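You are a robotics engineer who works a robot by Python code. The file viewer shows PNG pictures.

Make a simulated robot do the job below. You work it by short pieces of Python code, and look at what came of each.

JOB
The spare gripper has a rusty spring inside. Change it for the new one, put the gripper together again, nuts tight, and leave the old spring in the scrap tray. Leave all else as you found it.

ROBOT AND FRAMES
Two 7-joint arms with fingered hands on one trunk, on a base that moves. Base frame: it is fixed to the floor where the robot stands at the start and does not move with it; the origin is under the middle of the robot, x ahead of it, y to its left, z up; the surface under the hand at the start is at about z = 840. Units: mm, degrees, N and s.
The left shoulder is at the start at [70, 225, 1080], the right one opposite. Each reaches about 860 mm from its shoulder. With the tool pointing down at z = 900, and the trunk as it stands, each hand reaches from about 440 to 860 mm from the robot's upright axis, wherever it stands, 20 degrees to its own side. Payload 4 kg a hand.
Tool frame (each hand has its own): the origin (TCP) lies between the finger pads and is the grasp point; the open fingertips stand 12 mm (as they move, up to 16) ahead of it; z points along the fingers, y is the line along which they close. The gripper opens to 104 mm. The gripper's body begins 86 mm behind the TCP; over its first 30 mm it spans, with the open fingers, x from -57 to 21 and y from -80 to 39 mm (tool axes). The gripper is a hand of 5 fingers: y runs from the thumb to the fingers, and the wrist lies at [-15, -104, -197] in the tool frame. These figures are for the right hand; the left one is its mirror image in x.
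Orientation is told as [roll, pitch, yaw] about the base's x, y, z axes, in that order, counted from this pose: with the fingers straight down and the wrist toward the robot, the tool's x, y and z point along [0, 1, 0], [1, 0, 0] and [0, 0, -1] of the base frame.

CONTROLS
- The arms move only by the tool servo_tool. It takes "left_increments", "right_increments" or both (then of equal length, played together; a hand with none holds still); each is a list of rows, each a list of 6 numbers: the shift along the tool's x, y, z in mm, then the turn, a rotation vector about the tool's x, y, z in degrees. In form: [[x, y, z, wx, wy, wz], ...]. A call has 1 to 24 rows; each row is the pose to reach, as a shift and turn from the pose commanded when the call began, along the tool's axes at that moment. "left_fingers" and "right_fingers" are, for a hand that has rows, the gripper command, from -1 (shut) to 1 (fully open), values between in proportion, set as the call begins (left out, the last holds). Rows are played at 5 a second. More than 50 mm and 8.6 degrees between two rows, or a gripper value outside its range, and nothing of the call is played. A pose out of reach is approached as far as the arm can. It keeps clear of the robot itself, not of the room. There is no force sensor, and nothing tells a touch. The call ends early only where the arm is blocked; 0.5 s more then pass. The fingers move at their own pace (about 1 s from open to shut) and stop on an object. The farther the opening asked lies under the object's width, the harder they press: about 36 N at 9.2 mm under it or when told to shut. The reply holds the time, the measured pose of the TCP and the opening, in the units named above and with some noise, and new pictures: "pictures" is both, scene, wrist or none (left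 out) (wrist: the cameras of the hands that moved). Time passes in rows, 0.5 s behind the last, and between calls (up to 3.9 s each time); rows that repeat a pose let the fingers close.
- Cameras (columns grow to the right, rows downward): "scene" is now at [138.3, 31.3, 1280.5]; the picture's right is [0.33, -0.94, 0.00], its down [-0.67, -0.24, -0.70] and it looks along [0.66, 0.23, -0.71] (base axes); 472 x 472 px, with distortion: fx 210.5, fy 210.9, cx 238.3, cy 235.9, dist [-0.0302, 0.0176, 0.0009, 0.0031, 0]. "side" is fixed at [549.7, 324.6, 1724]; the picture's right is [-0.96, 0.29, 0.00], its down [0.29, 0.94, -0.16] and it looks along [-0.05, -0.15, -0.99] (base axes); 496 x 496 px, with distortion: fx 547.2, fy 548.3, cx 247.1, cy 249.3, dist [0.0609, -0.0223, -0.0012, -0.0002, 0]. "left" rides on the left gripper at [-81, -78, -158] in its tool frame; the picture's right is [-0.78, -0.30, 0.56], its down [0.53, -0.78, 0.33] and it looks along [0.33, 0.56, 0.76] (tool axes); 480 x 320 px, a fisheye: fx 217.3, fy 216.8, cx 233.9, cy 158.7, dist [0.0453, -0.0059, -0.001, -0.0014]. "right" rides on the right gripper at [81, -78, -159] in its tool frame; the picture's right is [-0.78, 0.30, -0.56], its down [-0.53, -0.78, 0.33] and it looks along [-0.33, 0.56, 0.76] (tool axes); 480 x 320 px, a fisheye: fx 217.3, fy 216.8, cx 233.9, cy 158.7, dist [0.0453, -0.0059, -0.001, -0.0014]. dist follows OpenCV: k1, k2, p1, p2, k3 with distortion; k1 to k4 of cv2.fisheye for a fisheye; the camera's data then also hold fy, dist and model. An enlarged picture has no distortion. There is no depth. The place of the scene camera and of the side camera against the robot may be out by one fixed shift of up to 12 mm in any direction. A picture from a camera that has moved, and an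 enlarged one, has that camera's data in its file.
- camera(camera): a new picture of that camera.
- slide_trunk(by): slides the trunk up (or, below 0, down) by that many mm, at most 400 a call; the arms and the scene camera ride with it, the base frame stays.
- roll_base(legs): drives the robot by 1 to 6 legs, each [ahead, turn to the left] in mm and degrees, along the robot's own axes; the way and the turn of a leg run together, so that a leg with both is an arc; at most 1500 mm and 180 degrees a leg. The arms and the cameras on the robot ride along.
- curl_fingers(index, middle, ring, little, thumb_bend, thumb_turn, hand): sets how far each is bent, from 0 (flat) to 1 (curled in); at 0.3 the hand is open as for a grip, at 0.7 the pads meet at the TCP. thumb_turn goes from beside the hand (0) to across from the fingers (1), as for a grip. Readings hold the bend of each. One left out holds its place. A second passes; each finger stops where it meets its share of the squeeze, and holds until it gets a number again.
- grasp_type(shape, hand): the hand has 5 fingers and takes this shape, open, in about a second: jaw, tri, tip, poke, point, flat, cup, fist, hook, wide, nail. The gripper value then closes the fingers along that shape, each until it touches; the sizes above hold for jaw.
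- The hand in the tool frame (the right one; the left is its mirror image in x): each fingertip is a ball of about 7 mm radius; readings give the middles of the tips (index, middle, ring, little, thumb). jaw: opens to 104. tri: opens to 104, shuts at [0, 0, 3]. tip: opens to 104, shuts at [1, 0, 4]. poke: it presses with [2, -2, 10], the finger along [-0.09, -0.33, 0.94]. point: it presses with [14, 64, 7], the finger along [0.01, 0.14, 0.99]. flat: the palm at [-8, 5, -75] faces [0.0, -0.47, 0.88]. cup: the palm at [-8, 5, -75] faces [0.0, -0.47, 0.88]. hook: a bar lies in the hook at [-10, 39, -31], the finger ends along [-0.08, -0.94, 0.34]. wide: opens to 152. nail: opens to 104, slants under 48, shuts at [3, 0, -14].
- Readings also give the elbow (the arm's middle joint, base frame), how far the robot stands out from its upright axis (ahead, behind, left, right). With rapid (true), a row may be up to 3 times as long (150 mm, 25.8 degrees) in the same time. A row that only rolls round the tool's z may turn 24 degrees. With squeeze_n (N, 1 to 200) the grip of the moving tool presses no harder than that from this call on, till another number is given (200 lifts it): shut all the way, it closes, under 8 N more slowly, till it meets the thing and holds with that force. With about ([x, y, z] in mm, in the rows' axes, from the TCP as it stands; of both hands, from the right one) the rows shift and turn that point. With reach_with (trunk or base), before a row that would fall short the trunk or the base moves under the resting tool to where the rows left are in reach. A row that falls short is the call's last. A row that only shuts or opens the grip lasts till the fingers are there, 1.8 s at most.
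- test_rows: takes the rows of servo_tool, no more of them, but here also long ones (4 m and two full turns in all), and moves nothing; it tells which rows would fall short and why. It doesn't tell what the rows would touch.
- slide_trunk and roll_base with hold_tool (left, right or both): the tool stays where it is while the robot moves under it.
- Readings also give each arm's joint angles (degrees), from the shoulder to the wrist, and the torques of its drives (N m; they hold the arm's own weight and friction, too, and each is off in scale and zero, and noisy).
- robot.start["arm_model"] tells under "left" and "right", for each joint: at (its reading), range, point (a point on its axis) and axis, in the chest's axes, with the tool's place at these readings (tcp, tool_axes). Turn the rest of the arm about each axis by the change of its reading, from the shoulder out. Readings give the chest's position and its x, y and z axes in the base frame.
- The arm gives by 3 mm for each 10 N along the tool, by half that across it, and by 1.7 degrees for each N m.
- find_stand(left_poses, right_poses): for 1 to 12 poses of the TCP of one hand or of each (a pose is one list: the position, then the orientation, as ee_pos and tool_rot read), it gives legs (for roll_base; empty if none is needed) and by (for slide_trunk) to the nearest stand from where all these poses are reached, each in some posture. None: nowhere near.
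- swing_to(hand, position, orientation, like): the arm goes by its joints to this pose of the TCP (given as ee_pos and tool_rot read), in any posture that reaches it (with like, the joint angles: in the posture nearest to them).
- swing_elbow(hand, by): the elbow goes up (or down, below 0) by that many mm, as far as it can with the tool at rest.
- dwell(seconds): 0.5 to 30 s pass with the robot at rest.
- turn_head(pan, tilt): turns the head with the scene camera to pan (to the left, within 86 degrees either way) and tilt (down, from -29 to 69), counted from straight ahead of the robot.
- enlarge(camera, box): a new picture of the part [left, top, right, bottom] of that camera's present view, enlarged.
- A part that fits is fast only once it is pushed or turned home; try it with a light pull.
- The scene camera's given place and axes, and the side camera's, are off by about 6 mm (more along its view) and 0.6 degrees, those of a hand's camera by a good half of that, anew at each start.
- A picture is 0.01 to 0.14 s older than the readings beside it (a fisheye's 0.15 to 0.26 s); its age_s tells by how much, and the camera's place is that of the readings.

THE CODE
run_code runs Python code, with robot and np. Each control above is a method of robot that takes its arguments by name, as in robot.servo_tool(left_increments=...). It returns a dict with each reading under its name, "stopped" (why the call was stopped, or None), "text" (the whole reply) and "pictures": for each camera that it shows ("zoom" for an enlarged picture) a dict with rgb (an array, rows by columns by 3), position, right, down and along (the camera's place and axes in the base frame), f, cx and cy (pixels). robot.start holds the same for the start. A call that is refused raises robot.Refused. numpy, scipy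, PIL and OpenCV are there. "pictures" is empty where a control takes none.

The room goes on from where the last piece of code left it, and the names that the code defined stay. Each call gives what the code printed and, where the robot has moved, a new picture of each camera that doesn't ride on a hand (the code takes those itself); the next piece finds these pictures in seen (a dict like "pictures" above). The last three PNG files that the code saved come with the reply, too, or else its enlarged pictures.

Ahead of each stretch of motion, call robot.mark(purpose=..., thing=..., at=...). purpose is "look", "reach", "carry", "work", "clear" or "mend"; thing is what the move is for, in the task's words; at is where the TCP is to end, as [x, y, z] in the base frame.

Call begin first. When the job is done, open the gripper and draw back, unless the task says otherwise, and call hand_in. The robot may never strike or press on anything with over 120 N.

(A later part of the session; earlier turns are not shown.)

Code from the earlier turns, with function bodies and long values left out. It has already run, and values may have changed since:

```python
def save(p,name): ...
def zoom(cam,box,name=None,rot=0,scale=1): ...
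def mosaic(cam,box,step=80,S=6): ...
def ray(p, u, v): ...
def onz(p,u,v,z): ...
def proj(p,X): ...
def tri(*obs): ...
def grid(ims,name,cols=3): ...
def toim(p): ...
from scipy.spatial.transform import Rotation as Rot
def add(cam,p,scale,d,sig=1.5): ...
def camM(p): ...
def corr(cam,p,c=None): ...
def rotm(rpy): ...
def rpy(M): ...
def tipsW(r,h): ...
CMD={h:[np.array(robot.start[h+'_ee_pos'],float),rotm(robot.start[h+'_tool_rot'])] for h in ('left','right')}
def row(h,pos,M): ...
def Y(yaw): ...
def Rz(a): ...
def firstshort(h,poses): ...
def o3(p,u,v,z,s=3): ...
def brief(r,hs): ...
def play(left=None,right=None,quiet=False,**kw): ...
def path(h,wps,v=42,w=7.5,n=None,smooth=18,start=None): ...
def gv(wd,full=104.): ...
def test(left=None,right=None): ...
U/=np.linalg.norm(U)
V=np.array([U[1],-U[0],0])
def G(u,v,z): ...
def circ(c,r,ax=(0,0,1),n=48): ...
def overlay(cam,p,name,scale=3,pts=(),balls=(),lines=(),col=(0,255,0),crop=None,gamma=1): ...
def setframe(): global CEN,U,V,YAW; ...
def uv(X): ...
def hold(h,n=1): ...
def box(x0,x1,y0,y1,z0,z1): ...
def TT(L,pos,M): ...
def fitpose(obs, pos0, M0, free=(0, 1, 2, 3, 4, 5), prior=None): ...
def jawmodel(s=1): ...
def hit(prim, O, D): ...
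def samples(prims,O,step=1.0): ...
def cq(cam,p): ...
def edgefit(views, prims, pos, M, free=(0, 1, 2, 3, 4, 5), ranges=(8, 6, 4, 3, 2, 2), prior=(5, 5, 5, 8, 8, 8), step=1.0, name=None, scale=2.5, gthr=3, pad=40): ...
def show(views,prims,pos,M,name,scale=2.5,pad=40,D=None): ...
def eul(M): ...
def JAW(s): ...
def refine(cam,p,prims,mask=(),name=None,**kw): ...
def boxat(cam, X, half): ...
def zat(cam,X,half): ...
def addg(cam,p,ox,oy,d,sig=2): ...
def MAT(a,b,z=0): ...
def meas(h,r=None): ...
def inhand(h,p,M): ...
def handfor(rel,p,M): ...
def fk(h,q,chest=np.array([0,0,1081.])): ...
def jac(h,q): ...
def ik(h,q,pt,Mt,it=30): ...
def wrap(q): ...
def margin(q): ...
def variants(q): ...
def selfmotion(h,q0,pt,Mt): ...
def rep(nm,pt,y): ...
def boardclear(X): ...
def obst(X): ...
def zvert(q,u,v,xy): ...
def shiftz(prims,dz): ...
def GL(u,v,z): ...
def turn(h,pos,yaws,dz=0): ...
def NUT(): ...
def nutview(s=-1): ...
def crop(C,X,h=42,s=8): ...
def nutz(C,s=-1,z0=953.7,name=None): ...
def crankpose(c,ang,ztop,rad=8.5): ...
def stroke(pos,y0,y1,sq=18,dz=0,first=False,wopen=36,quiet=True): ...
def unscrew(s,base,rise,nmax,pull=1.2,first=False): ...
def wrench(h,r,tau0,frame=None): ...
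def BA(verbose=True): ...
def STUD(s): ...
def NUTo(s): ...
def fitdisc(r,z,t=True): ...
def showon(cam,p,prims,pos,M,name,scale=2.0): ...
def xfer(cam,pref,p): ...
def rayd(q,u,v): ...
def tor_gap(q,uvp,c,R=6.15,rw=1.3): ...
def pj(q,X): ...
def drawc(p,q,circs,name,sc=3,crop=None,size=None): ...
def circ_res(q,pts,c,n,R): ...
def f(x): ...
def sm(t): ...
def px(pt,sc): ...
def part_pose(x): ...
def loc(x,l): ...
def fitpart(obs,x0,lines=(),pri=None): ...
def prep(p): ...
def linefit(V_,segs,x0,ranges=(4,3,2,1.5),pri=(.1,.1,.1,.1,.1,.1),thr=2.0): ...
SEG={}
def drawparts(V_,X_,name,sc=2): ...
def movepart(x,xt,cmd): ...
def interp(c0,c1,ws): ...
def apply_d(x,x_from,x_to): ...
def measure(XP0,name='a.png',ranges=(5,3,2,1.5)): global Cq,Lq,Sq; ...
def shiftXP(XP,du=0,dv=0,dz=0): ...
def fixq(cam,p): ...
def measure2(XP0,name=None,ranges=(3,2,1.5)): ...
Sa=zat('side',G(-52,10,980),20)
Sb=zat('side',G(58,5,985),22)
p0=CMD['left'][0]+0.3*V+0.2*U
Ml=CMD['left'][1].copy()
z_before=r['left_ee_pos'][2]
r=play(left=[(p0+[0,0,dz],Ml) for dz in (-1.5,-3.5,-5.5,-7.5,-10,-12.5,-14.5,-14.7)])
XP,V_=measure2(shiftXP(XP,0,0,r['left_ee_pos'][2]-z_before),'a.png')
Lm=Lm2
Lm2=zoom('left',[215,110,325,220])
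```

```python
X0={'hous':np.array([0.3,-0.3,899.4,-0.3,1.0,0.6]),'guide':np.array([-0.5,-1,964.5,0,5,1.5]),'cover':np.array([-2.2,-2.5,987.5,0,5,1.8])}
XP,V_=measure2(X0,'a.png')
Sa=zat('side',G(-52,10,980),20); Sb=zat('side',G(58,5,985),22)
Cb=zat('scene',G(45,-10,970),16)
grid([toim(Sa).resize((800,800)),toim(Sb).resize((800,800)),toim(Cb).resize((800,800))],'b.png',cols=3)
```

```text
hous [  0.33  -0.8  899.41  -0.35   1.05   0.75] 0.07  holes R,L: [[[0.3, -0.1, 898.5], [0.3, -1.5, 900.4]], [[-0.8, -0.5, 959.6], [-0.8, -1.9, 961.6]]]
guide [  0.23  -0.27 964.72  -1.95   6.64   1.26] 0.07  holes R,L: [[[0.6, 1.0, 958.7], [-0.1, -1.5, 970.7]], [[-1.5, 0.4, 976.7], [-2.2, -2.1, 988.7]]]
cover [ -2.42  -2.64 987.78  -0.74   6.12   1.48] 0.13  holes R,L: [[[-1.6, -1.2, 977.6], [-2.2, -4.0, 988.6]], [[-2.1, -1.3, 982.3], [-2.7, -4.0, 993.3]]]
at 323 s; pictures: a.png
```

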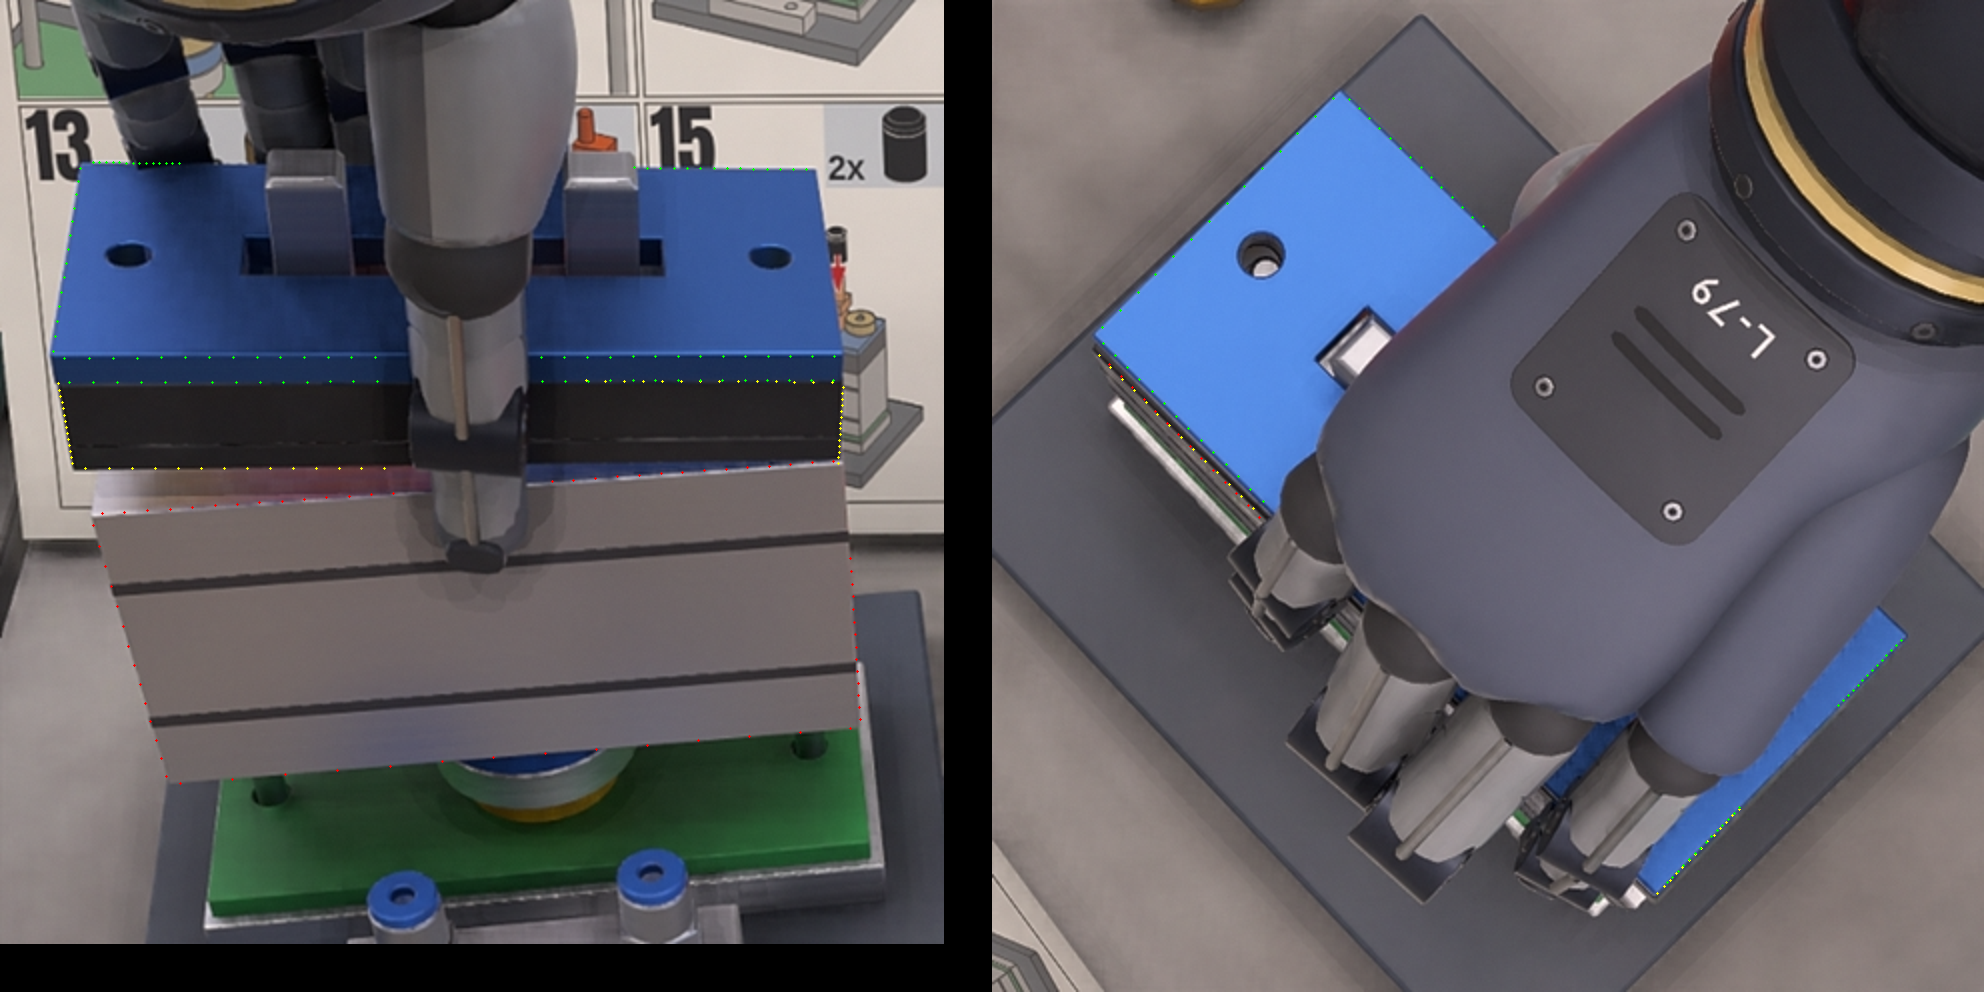

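```python
robot.mark(purpose='mend',thing='guide plate on the housing',at=CMD['left'][0].tolist())
r=robot.curl_fingers(little=0.42,hand='left')
print(r['left_ee_pos'],r['left_tool_rot'],r['left_bend'],r['left_fingertips'],r['left_joint torques'])
XP,V_=measure2(XP,'a.png')
Lm=Lm2; Lm2=zoom('left',[215,110,325,220]); grid([toim(Lm2).resize((800,800)),toim(Lm).resize((800,800))],'b.png',cols=2)
```

```text
[503.5, 286.9, 963.4] [2.0, -0.7, 29.0] [0.43, 0.42, 0.41, 0.43, 0.35, 1.0] [[-12.0, 39.6, 6.6], [13.2, 39.2, 10.4], [28.6, 45.1, -0.4], [47.1, 43.0, -12.8], [-0.1, -23.5, 6.0]] [14.33, -3.92, 8.46, -3.07, -1.34, -0.66, 0.09]
hous [  0.08  -0.87 898.73  -0.34   0.9    0.46] 0.06  holes R,L: [[[0.1, -0.5, 897.9], [0.1, -1.3, 899.5]], [[-0.9, -0.8, 959.1], [-0.9, -1.7, 960.7]]]
guide [  0.28  -0.27 964.59  -2.17   7.06   1.38] 0.06  holes R,L: [[[0.7, 1.1, 958.2], [-0.1, -1.6, 971.0]], [[-1.5, 0.4, 976.2], [-2.4, -2.3, 988.9]]]
cover [ -2.61  -2.7  987.44  -0.91   6.49   1.89] 0.1  holes R,L: [[[-1.7, -0.9, 976.9], [-2.4, -4.4, 988.6]], [[-2.2, -0.9, 981.6], [-3.0, -4.5, 993.3]]]
at 324 s; pictures: scene, side, a.png, b.png
```

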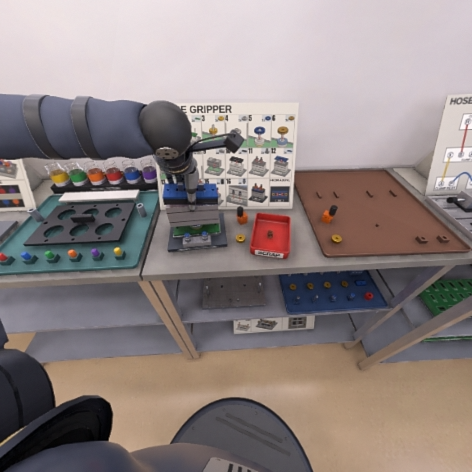

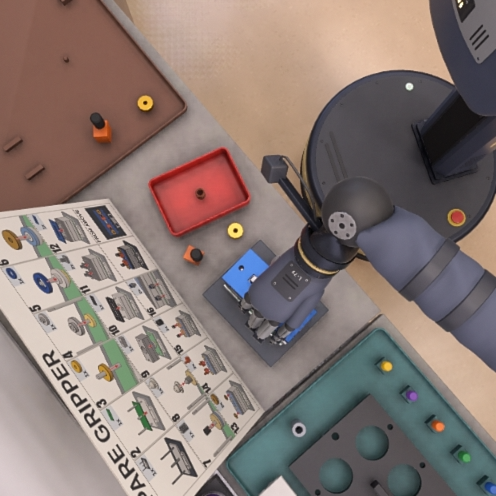

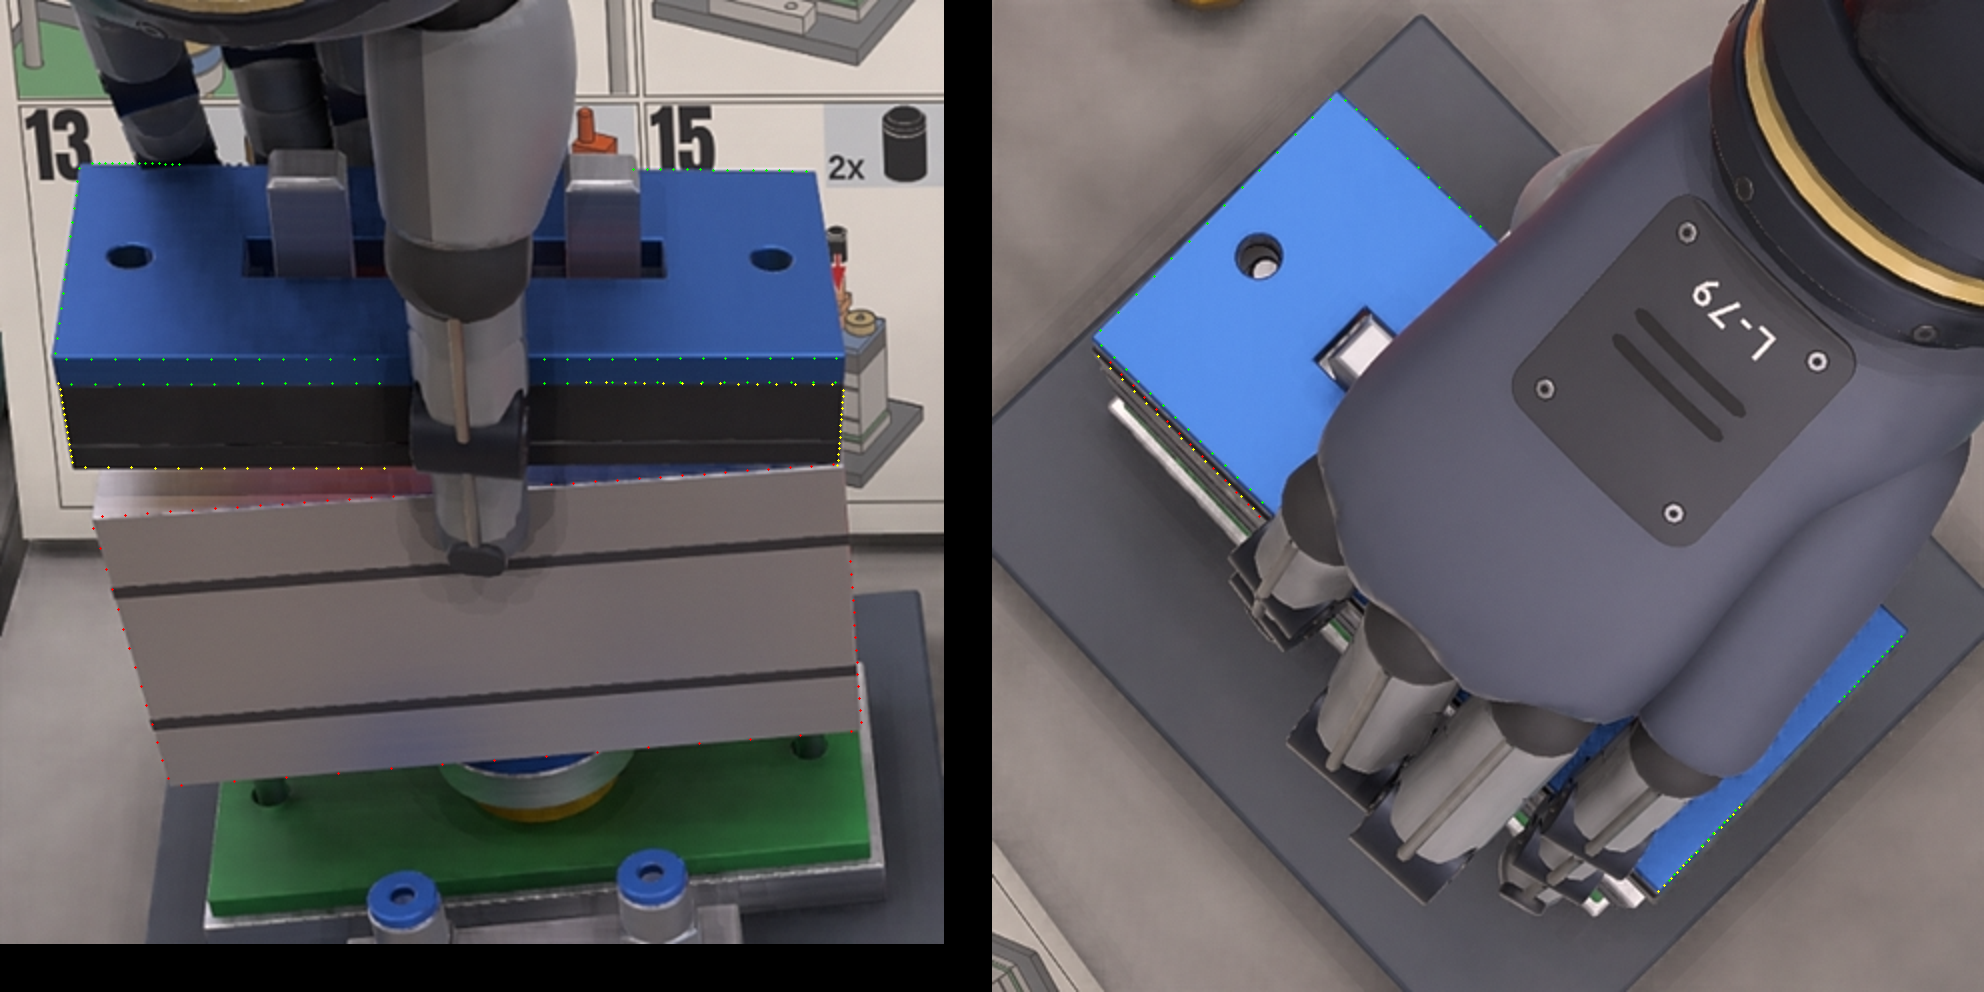

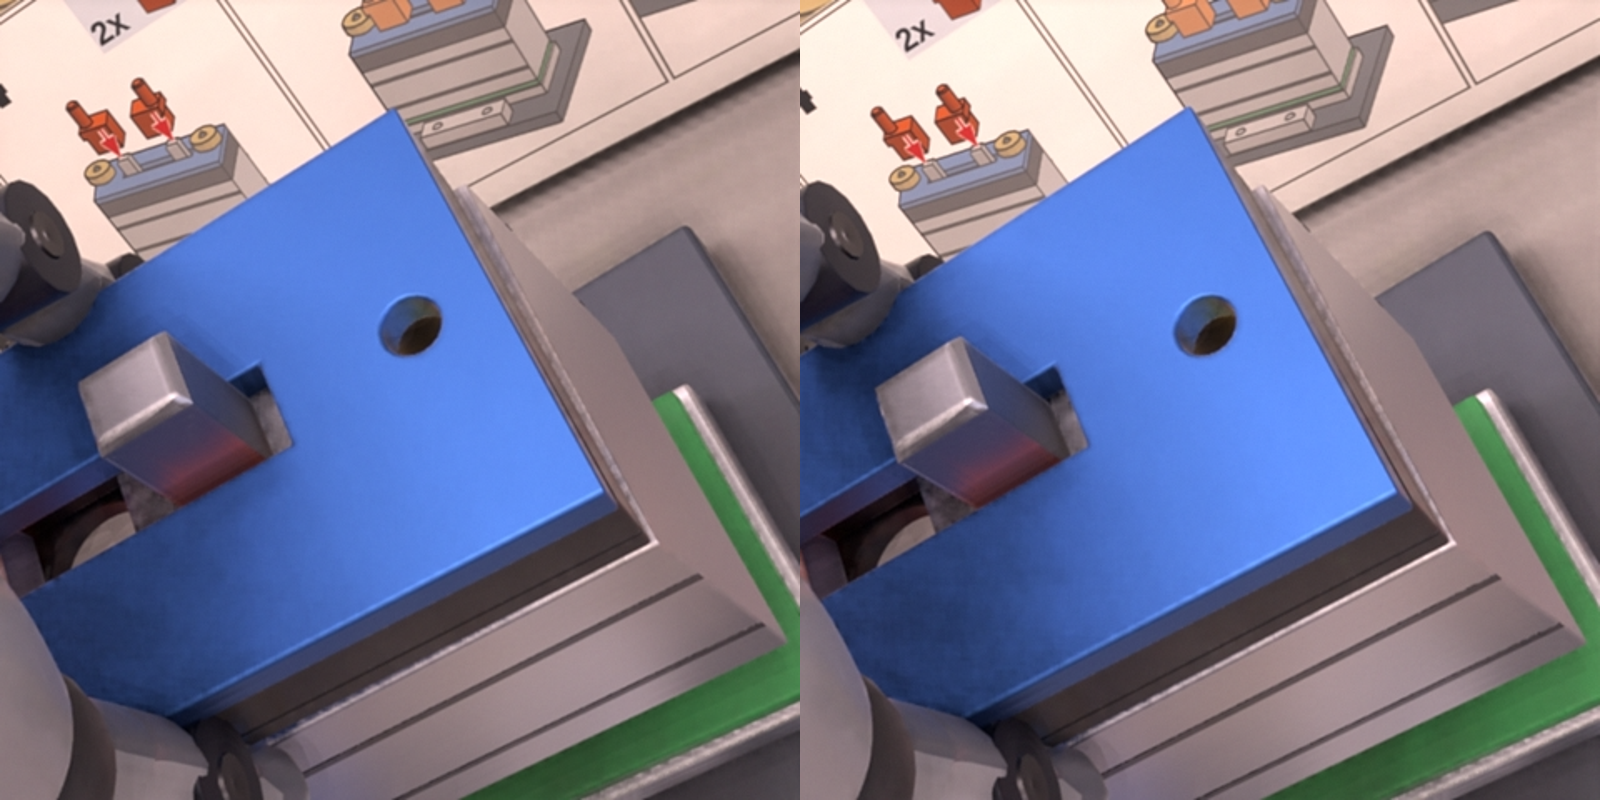

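```python
p0=CMD['left'][0].copy(); M0_=CMD['left'][1].copy()
c1=(p0+0.7*V+[0,0,5.0], Rot.from_rotvec([0,0,np.radians(-1.0)]).as_matrix()@M0_)
z_before=r['left_ee_pos'][2]
r=play(left=interp((p0,M0_),c1,[.3,.65,.95,1.0]))
print(r['left_joint torques'])
XP,V_=measure2(shiftXP(XP,0,0,r['left_ee_pos'][2]-z_before),'a.png')
Lm=Lm2; Lm2=zoom('left',[215,110,325,220]); grid([toim(Lm2).resize((800,800)),toim(Lm).resize((800,800))],'b.png',cols=2)
```

```text
t=324.6 left pos [503.5 286.8 964.3] rot [2.1, -0.7, 28.1] dpos [-1.  -0.8 -1.5] drot [ 0.3  0.2 -0. ] w 49.3 stopped None
   tips [[-12.0, 39.6, 6.6], [14.0, 37.7, 11.2], [28.6, 45.1, -0.4], [47.9, 43.2, -11.5], [0.4, -23.8, 7.0]] q [125.6, 58.6, -115.8, 122.1, 70.1, -86.0, 89.1] tau [17.98, -3.69, 11.41, -3.99, -2.69, -0.31, 0.19]
[17.98, -3.69, 11.41, -3.99, -2.69, -0.31, 0.19]
hous [  0.04  -0.88 900.44  -0.27   0.86   0.3 ] 0.02  holes R,L: [[[0.0, -0.6, 899.7], [0.0, -1.2, 901.2]], [[-0.9, -0.9, 960.9], [-0.9, -1.4, 962.4]]]
guide [  0.18  -0.38 966.17  -2.29   5.59   1.65] 0.01  holes R,L: [[[0.4, 1.2, 961.1], [-0.1, -2.0, 971.2]], [[-1.3, 0.5, 979.1], [-1.9, -2.7, 989.2]]]
cover [ -2.07  -2.75 988.98  -0.98   4.99   2.18] 0.09  holes R,L: [[[-1.4, -0.7, 979.8], [-1.9, -4.7, 988.8]], [[-1.8, -0.7, 984.5], [-2.3, -4.8, 993.5]]]
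at 325 s; pictures: scene, side, a.png, b.png
```

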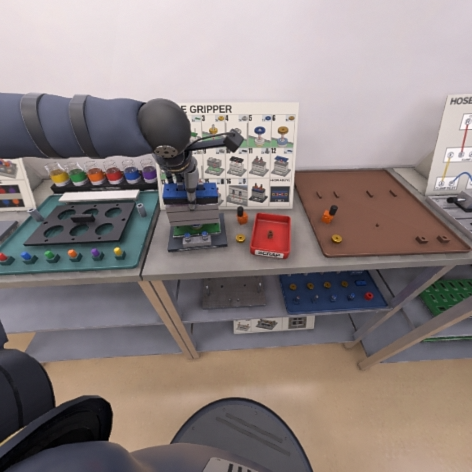

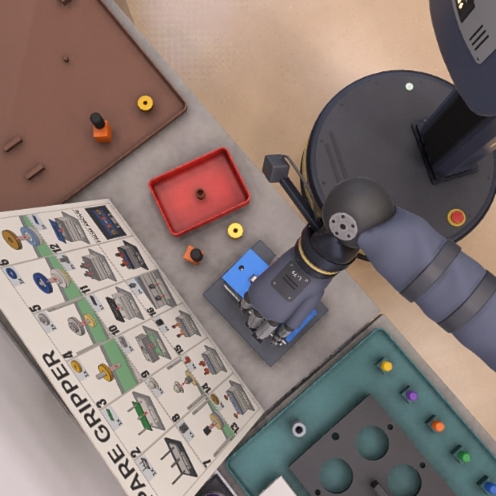

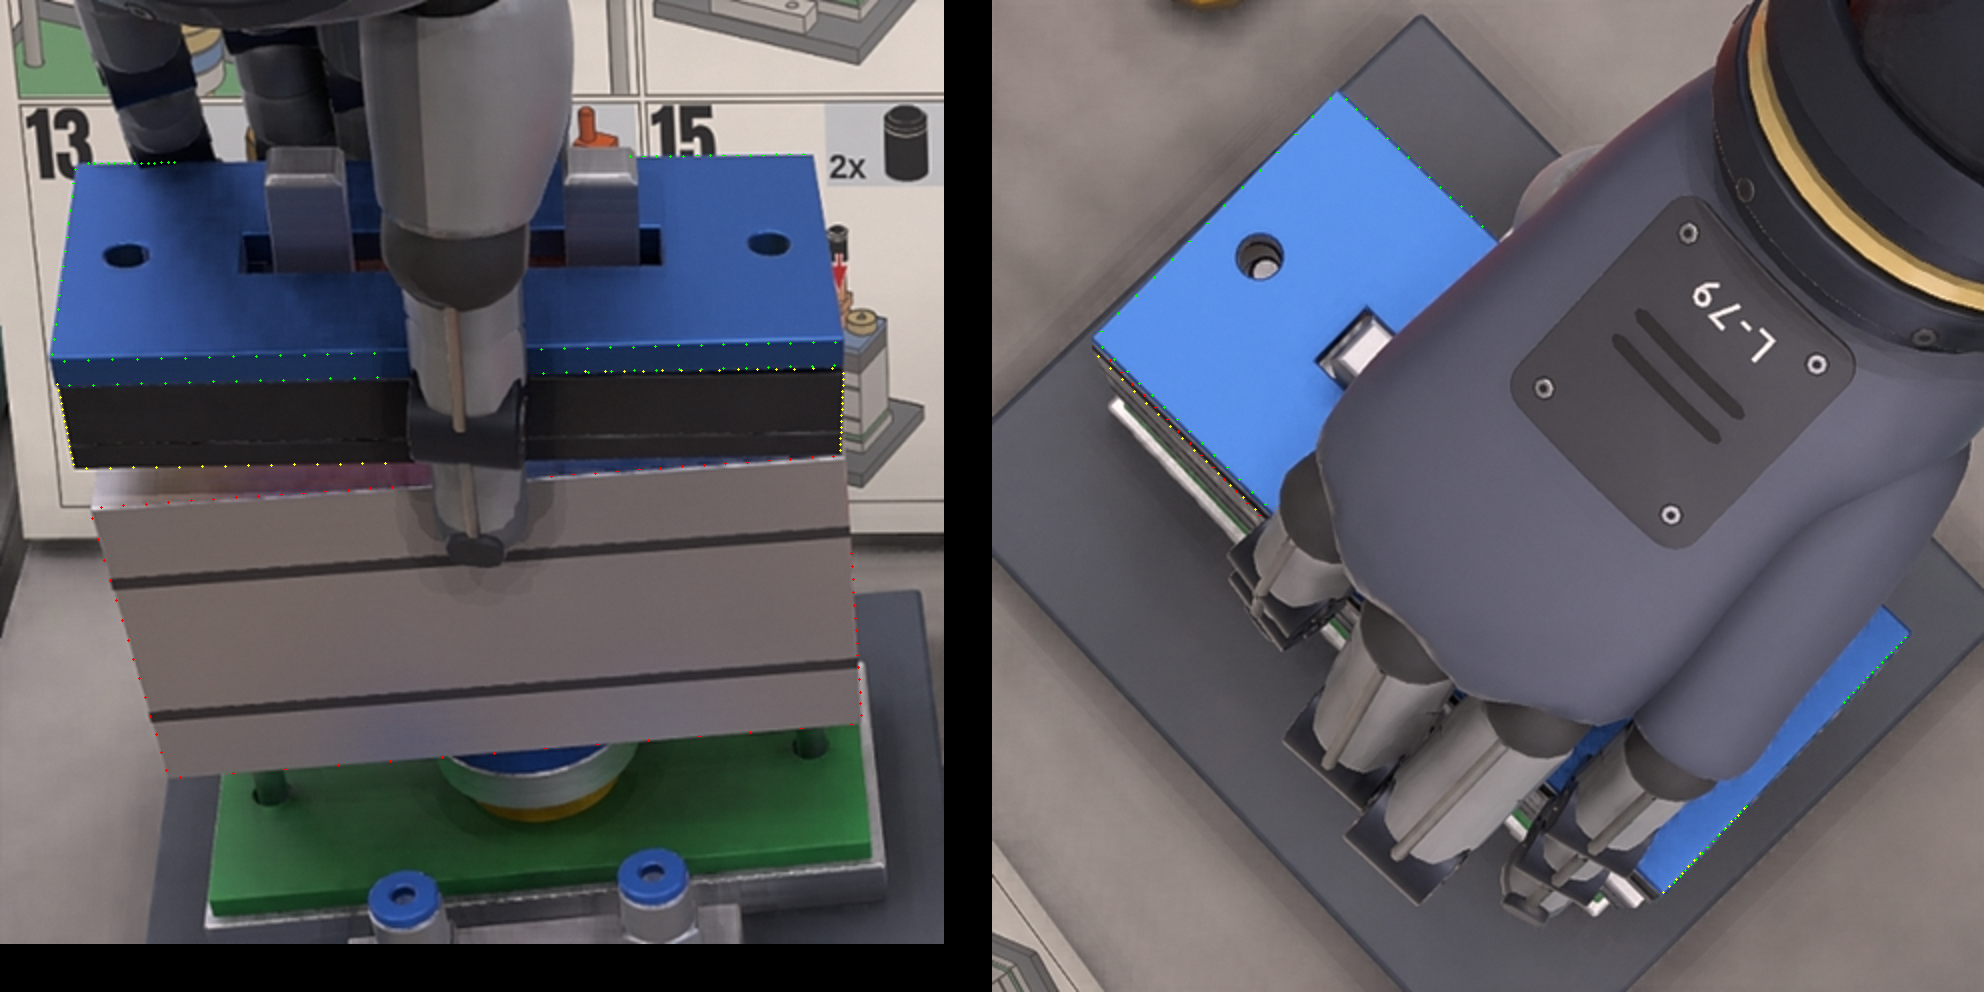

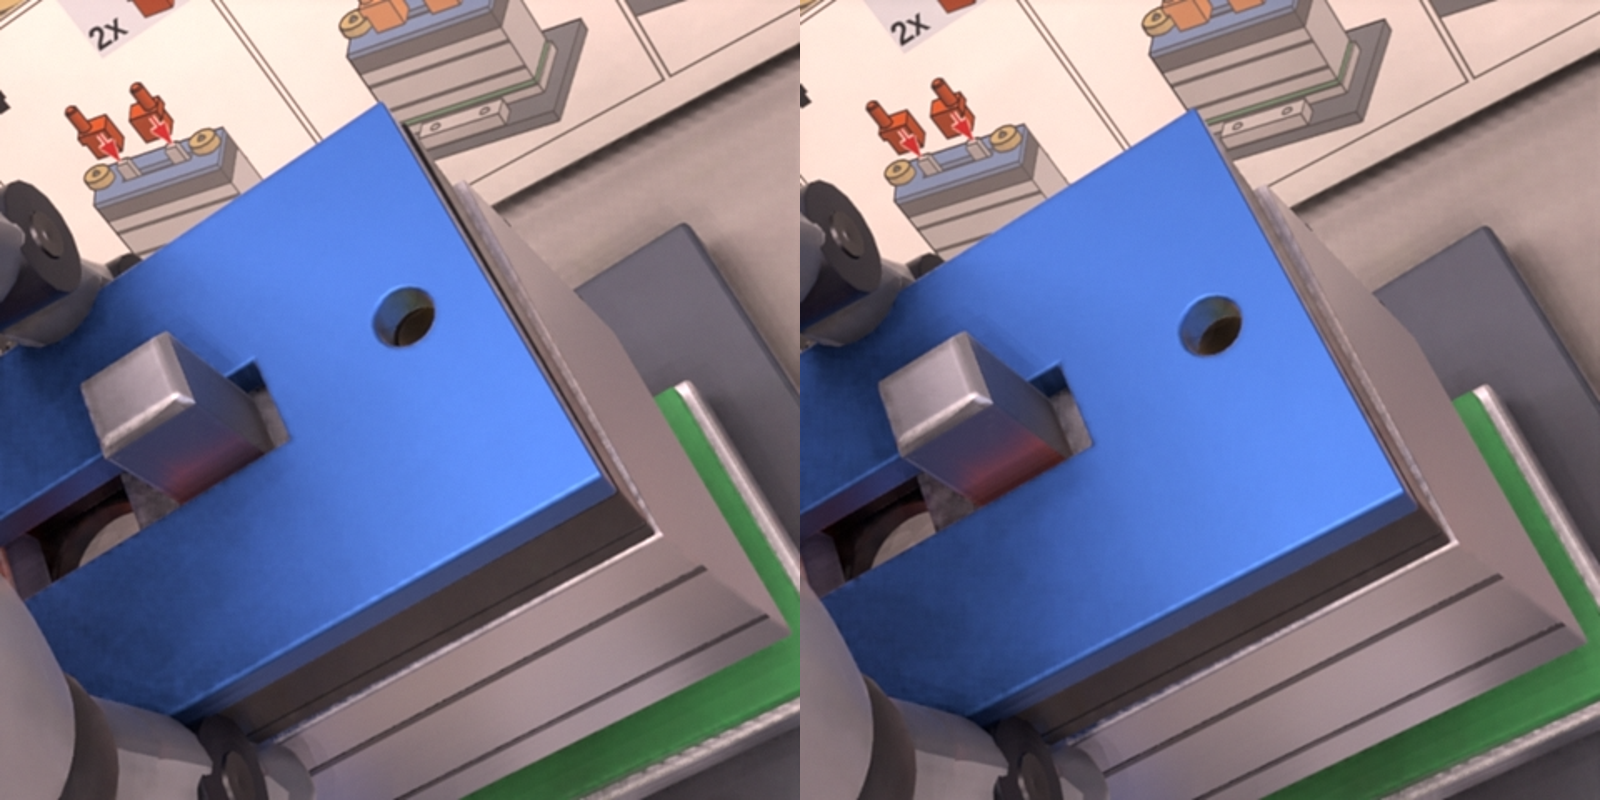

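```python
def rotabout(cmd,pt,rv,sh=(0,0,0)):
    dR=Rot.from_rotvec(np.radians(rv)).as_matrix(); return (pt+dR@(cmd[0]-pt)+np.array(sh,float), dR@cmd[1])
c0=(CMD['left'][0].copy(),CMD['left'][1].copy())
c1=rotabout(c0,G(0,0,956),2.0*U,2.0*V+[0,0,1.0])
z_before=r['left_ee_pos'][2]
r=play(left=interp(c0,c1,[.25,.5,.75,.97,1.0]))
print(r['left_joint torques'])
XP,V_=measure2(shiftXP(XP,0,0.7,r['left_ee_pos'][2]-z_before),'a.png')
Lm=Lm2; Lm2=zoom('left',[215,110,325,220]); grid([toim(Lm2).resize((800,800)),toim(Lm).resize((800,800))],'b.png',cols=2)
```

```text
t=325.8 left pos [505.  287.3 966.1] rot [2.0, 1.3, 27.8] dpos [-1.5 -1.4 -0.9] drot [ 0.2  0.1 -0.3] w 49.0 stopped None
   tips [[-12.6, 37.8, 7.0], [14.0, 37.7, 11.2], [28.6, 45.1, -0.4], [47.9, 43.2, -11.5], [0.5, -25.4, 7.1]] q [125.4, 58.7, -115.3, 120.4, 72.2, -85.5, 87.0] tau [17.46, -4.38, 11.82, -5.81, -3.04, -0.01, 0.29]
[17.46, -4.38, 11.82, -5.81, -3.04, -0.01, 0.29]
hous [  0.19  -1.12 901.72   0.62   0.59  -0.13] 0.02  holes R,L: [[[0.2, -1.2, 901.2], [0.2, -1.0, 902.3]], [[-0.4, -0.6, 962.4], [-0.4, -0.3, 963.5]]]
guide [  0.13   0.64 966.91  -0.65   3.58   0.69] 0.06  holes R,L: [[[0.2, 1.3, 963.7], [0.0, 0.0, 970.2]], [[-0.9, 1.1, 981.7], [-1.1, -0.2, 988.2]]]
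cover [ -1.68  -0.75 990.36   0.66   4.3    1.58] 0.12  holes R,L: [[[-1.2, 0.6, 981.8], [-1.5, -2.2, 989.6]], [[-1.5, 0.7, 986.5], [-1.8, -2.2, 994.3]]]
at 326 s; pictures: scene, side, a.png, b.png
```

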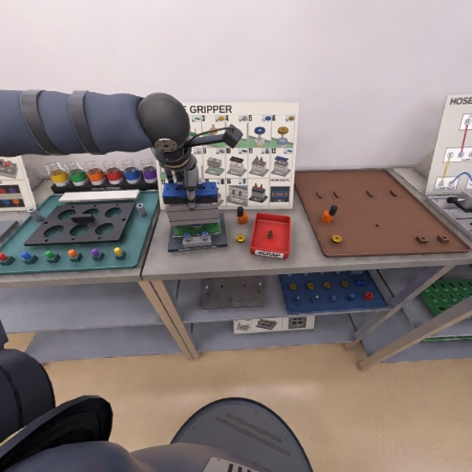

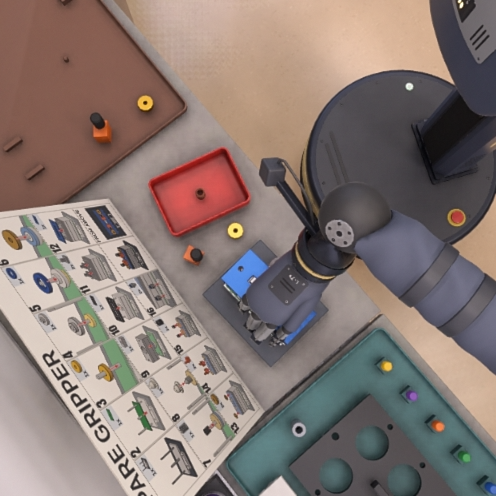

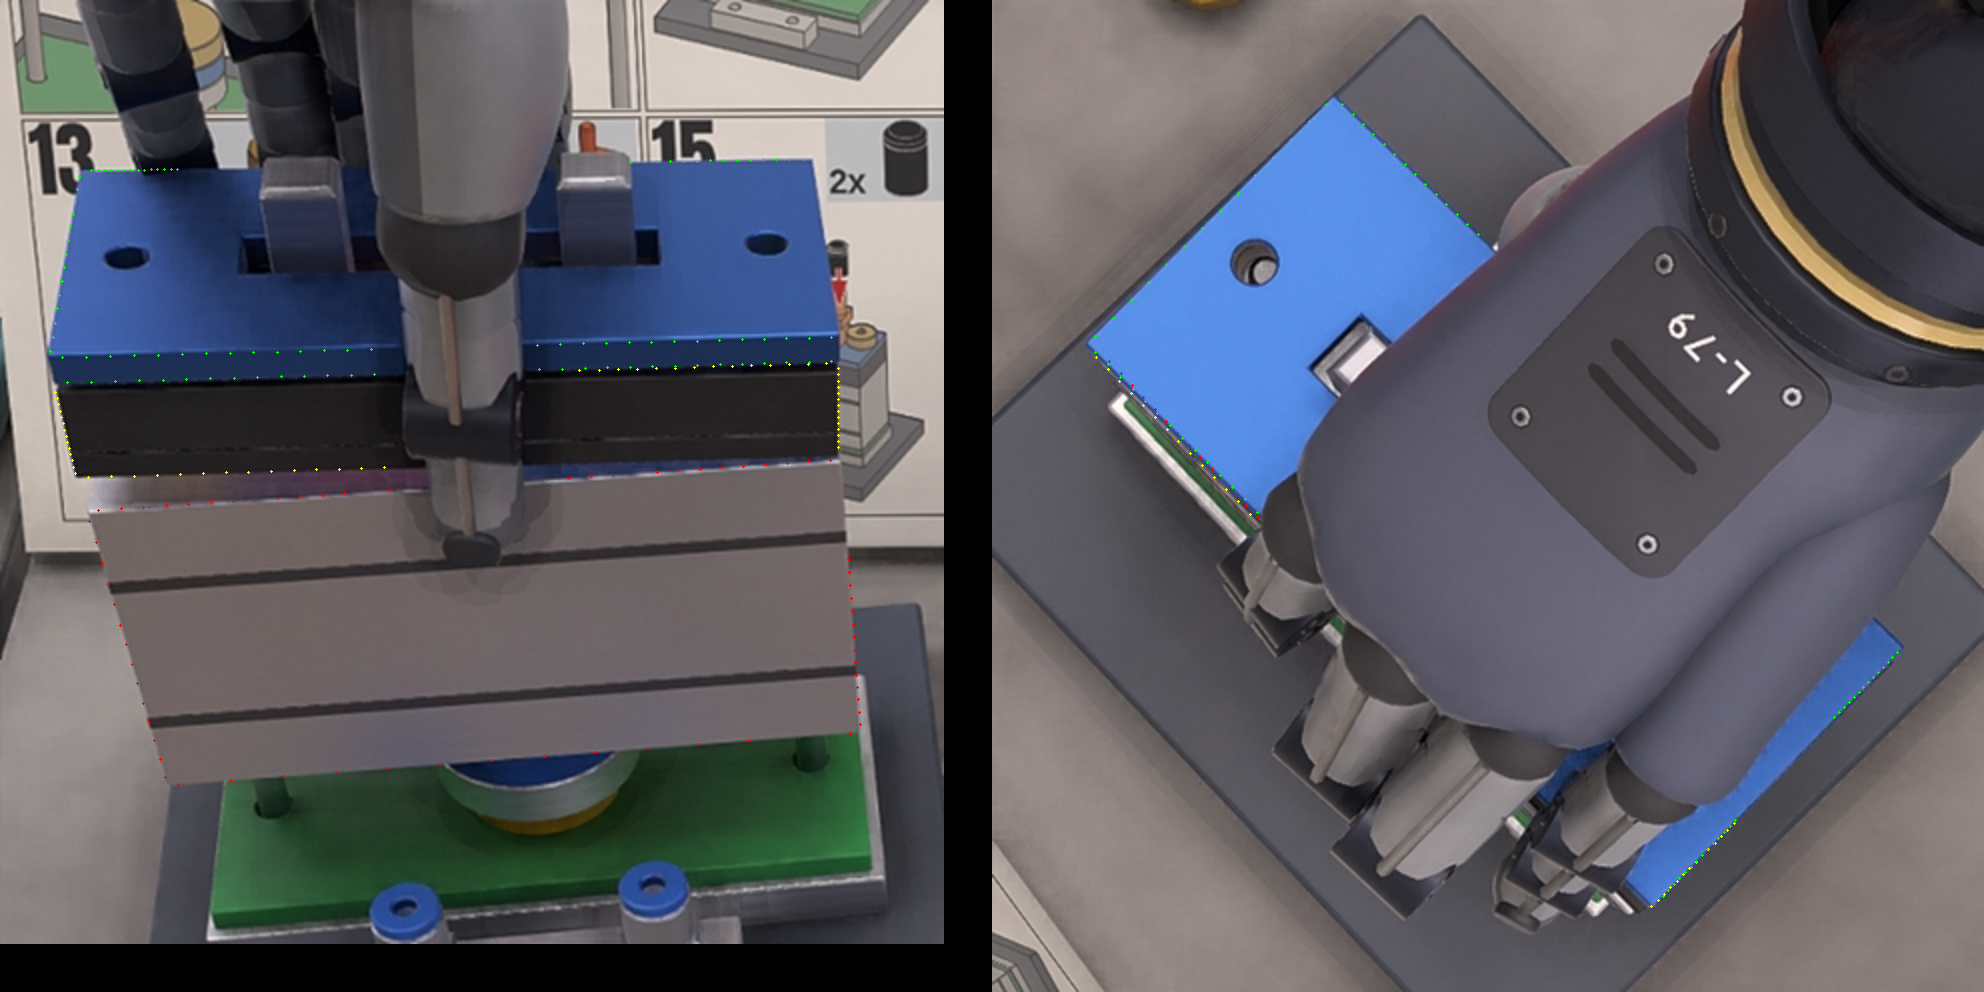

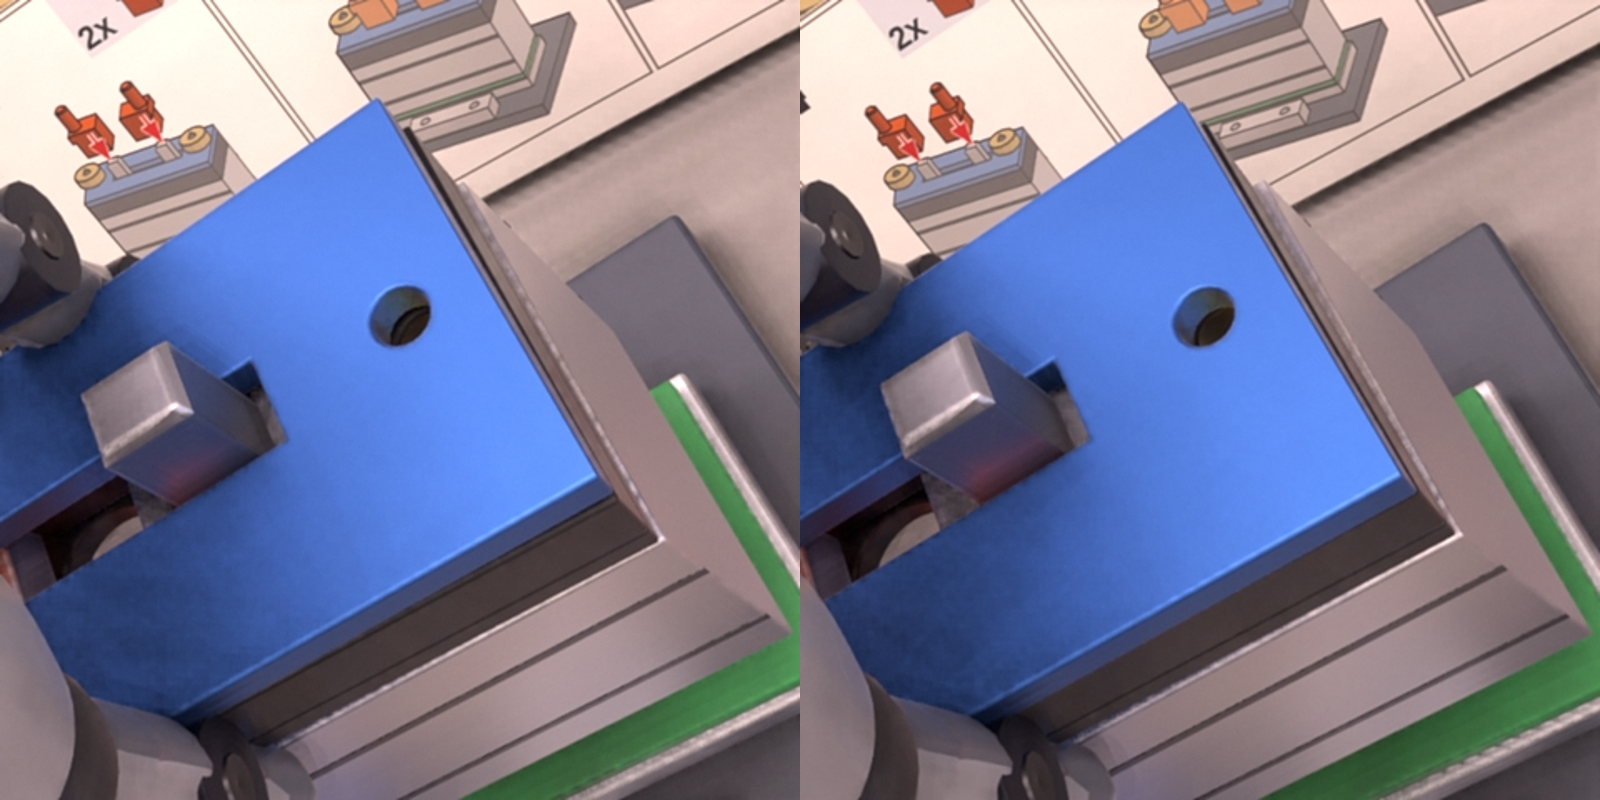

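```python
robot.mark(purpose='carry',thing='housing with guide and cover',at=[505,288,927])
p0=CMD['left'][0].copy(); Ml=CMD['left'][1].copy()
z_before=r['left_ee_pos'][2]
r=play(left=[(p0+0.3*U*min(1,-dz/8)+[0,0,dz],Ml) for dz in (-1.5,-3.5,-5.5,-7.5,-9.5,-10.5,-10.7)])
print(r['left_joint torques'])
XP,V_=measure2(shiftXP(XP,0,0,r['left_ee_pos'][2]-z_before),'a.png')
Lm=Lm2; Lm2=zoom('left',[215,110,325,220]); grid([toim(Lm2).resize((800,800)),toim(Lm).resize((800,800))],'b.png',cols=2)
```

```text
t=327.5 left pos [504.4 287.5 957.6] rot [2.0, 1.3, 28.2] dpos [-2.  -1.5  1.3] drot [0.2 0.1 0.1] w 49.1 stopped None
   tips [[-12.6, 37.8, 7.0], [14.0, 37.7, 11.2], [28.6, 45.1, -0.4], [47.5, 47.5, -14.1], [0.5, -25.4, 7.1]] q [124.8, 58.6, -116.4, 120.8, 71.1, -84.7, 88.2] tau [16.86, -3.85, 10.7, -5.03, -3.07, 0.09, 0.22]
[16.86, -3.85, 10.7, -5.03, -3.07, 0.09, 0.22]
hous [  0.26  -0.96 891.62   0.61   0.34   0.08] 0.01  holes R,L: [[[0.3, -0.9, 891.3], [0.3, -1.0, 891.9]], [[-0.1, -0.2, 952.5], [-0.1, -0.4, 953.1]]]
guide [ -0.88   1.78 956.11  -1.96  -0.56  -0.77] 0.06  holes R,L: [[[-0.9, 1.1, 956.6], [-0.9, 2.5, 955.6]], [[-0.7, 0.5, 974.7], [-0.7, 1.9, 973.7]]]
cover [ -1.7    0.05 980.1   -1.92   0.28  -0.96] 0.16  holes R,L: [[[-1.7, -0.7, 975.1], [-1.7, 1.1, 975.7]], [[-1.7, -0.8, 979.8], [-1.7, 0.9, 980.4]]]
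at 328 s; pictures: scene, side, a.png, b.png
```

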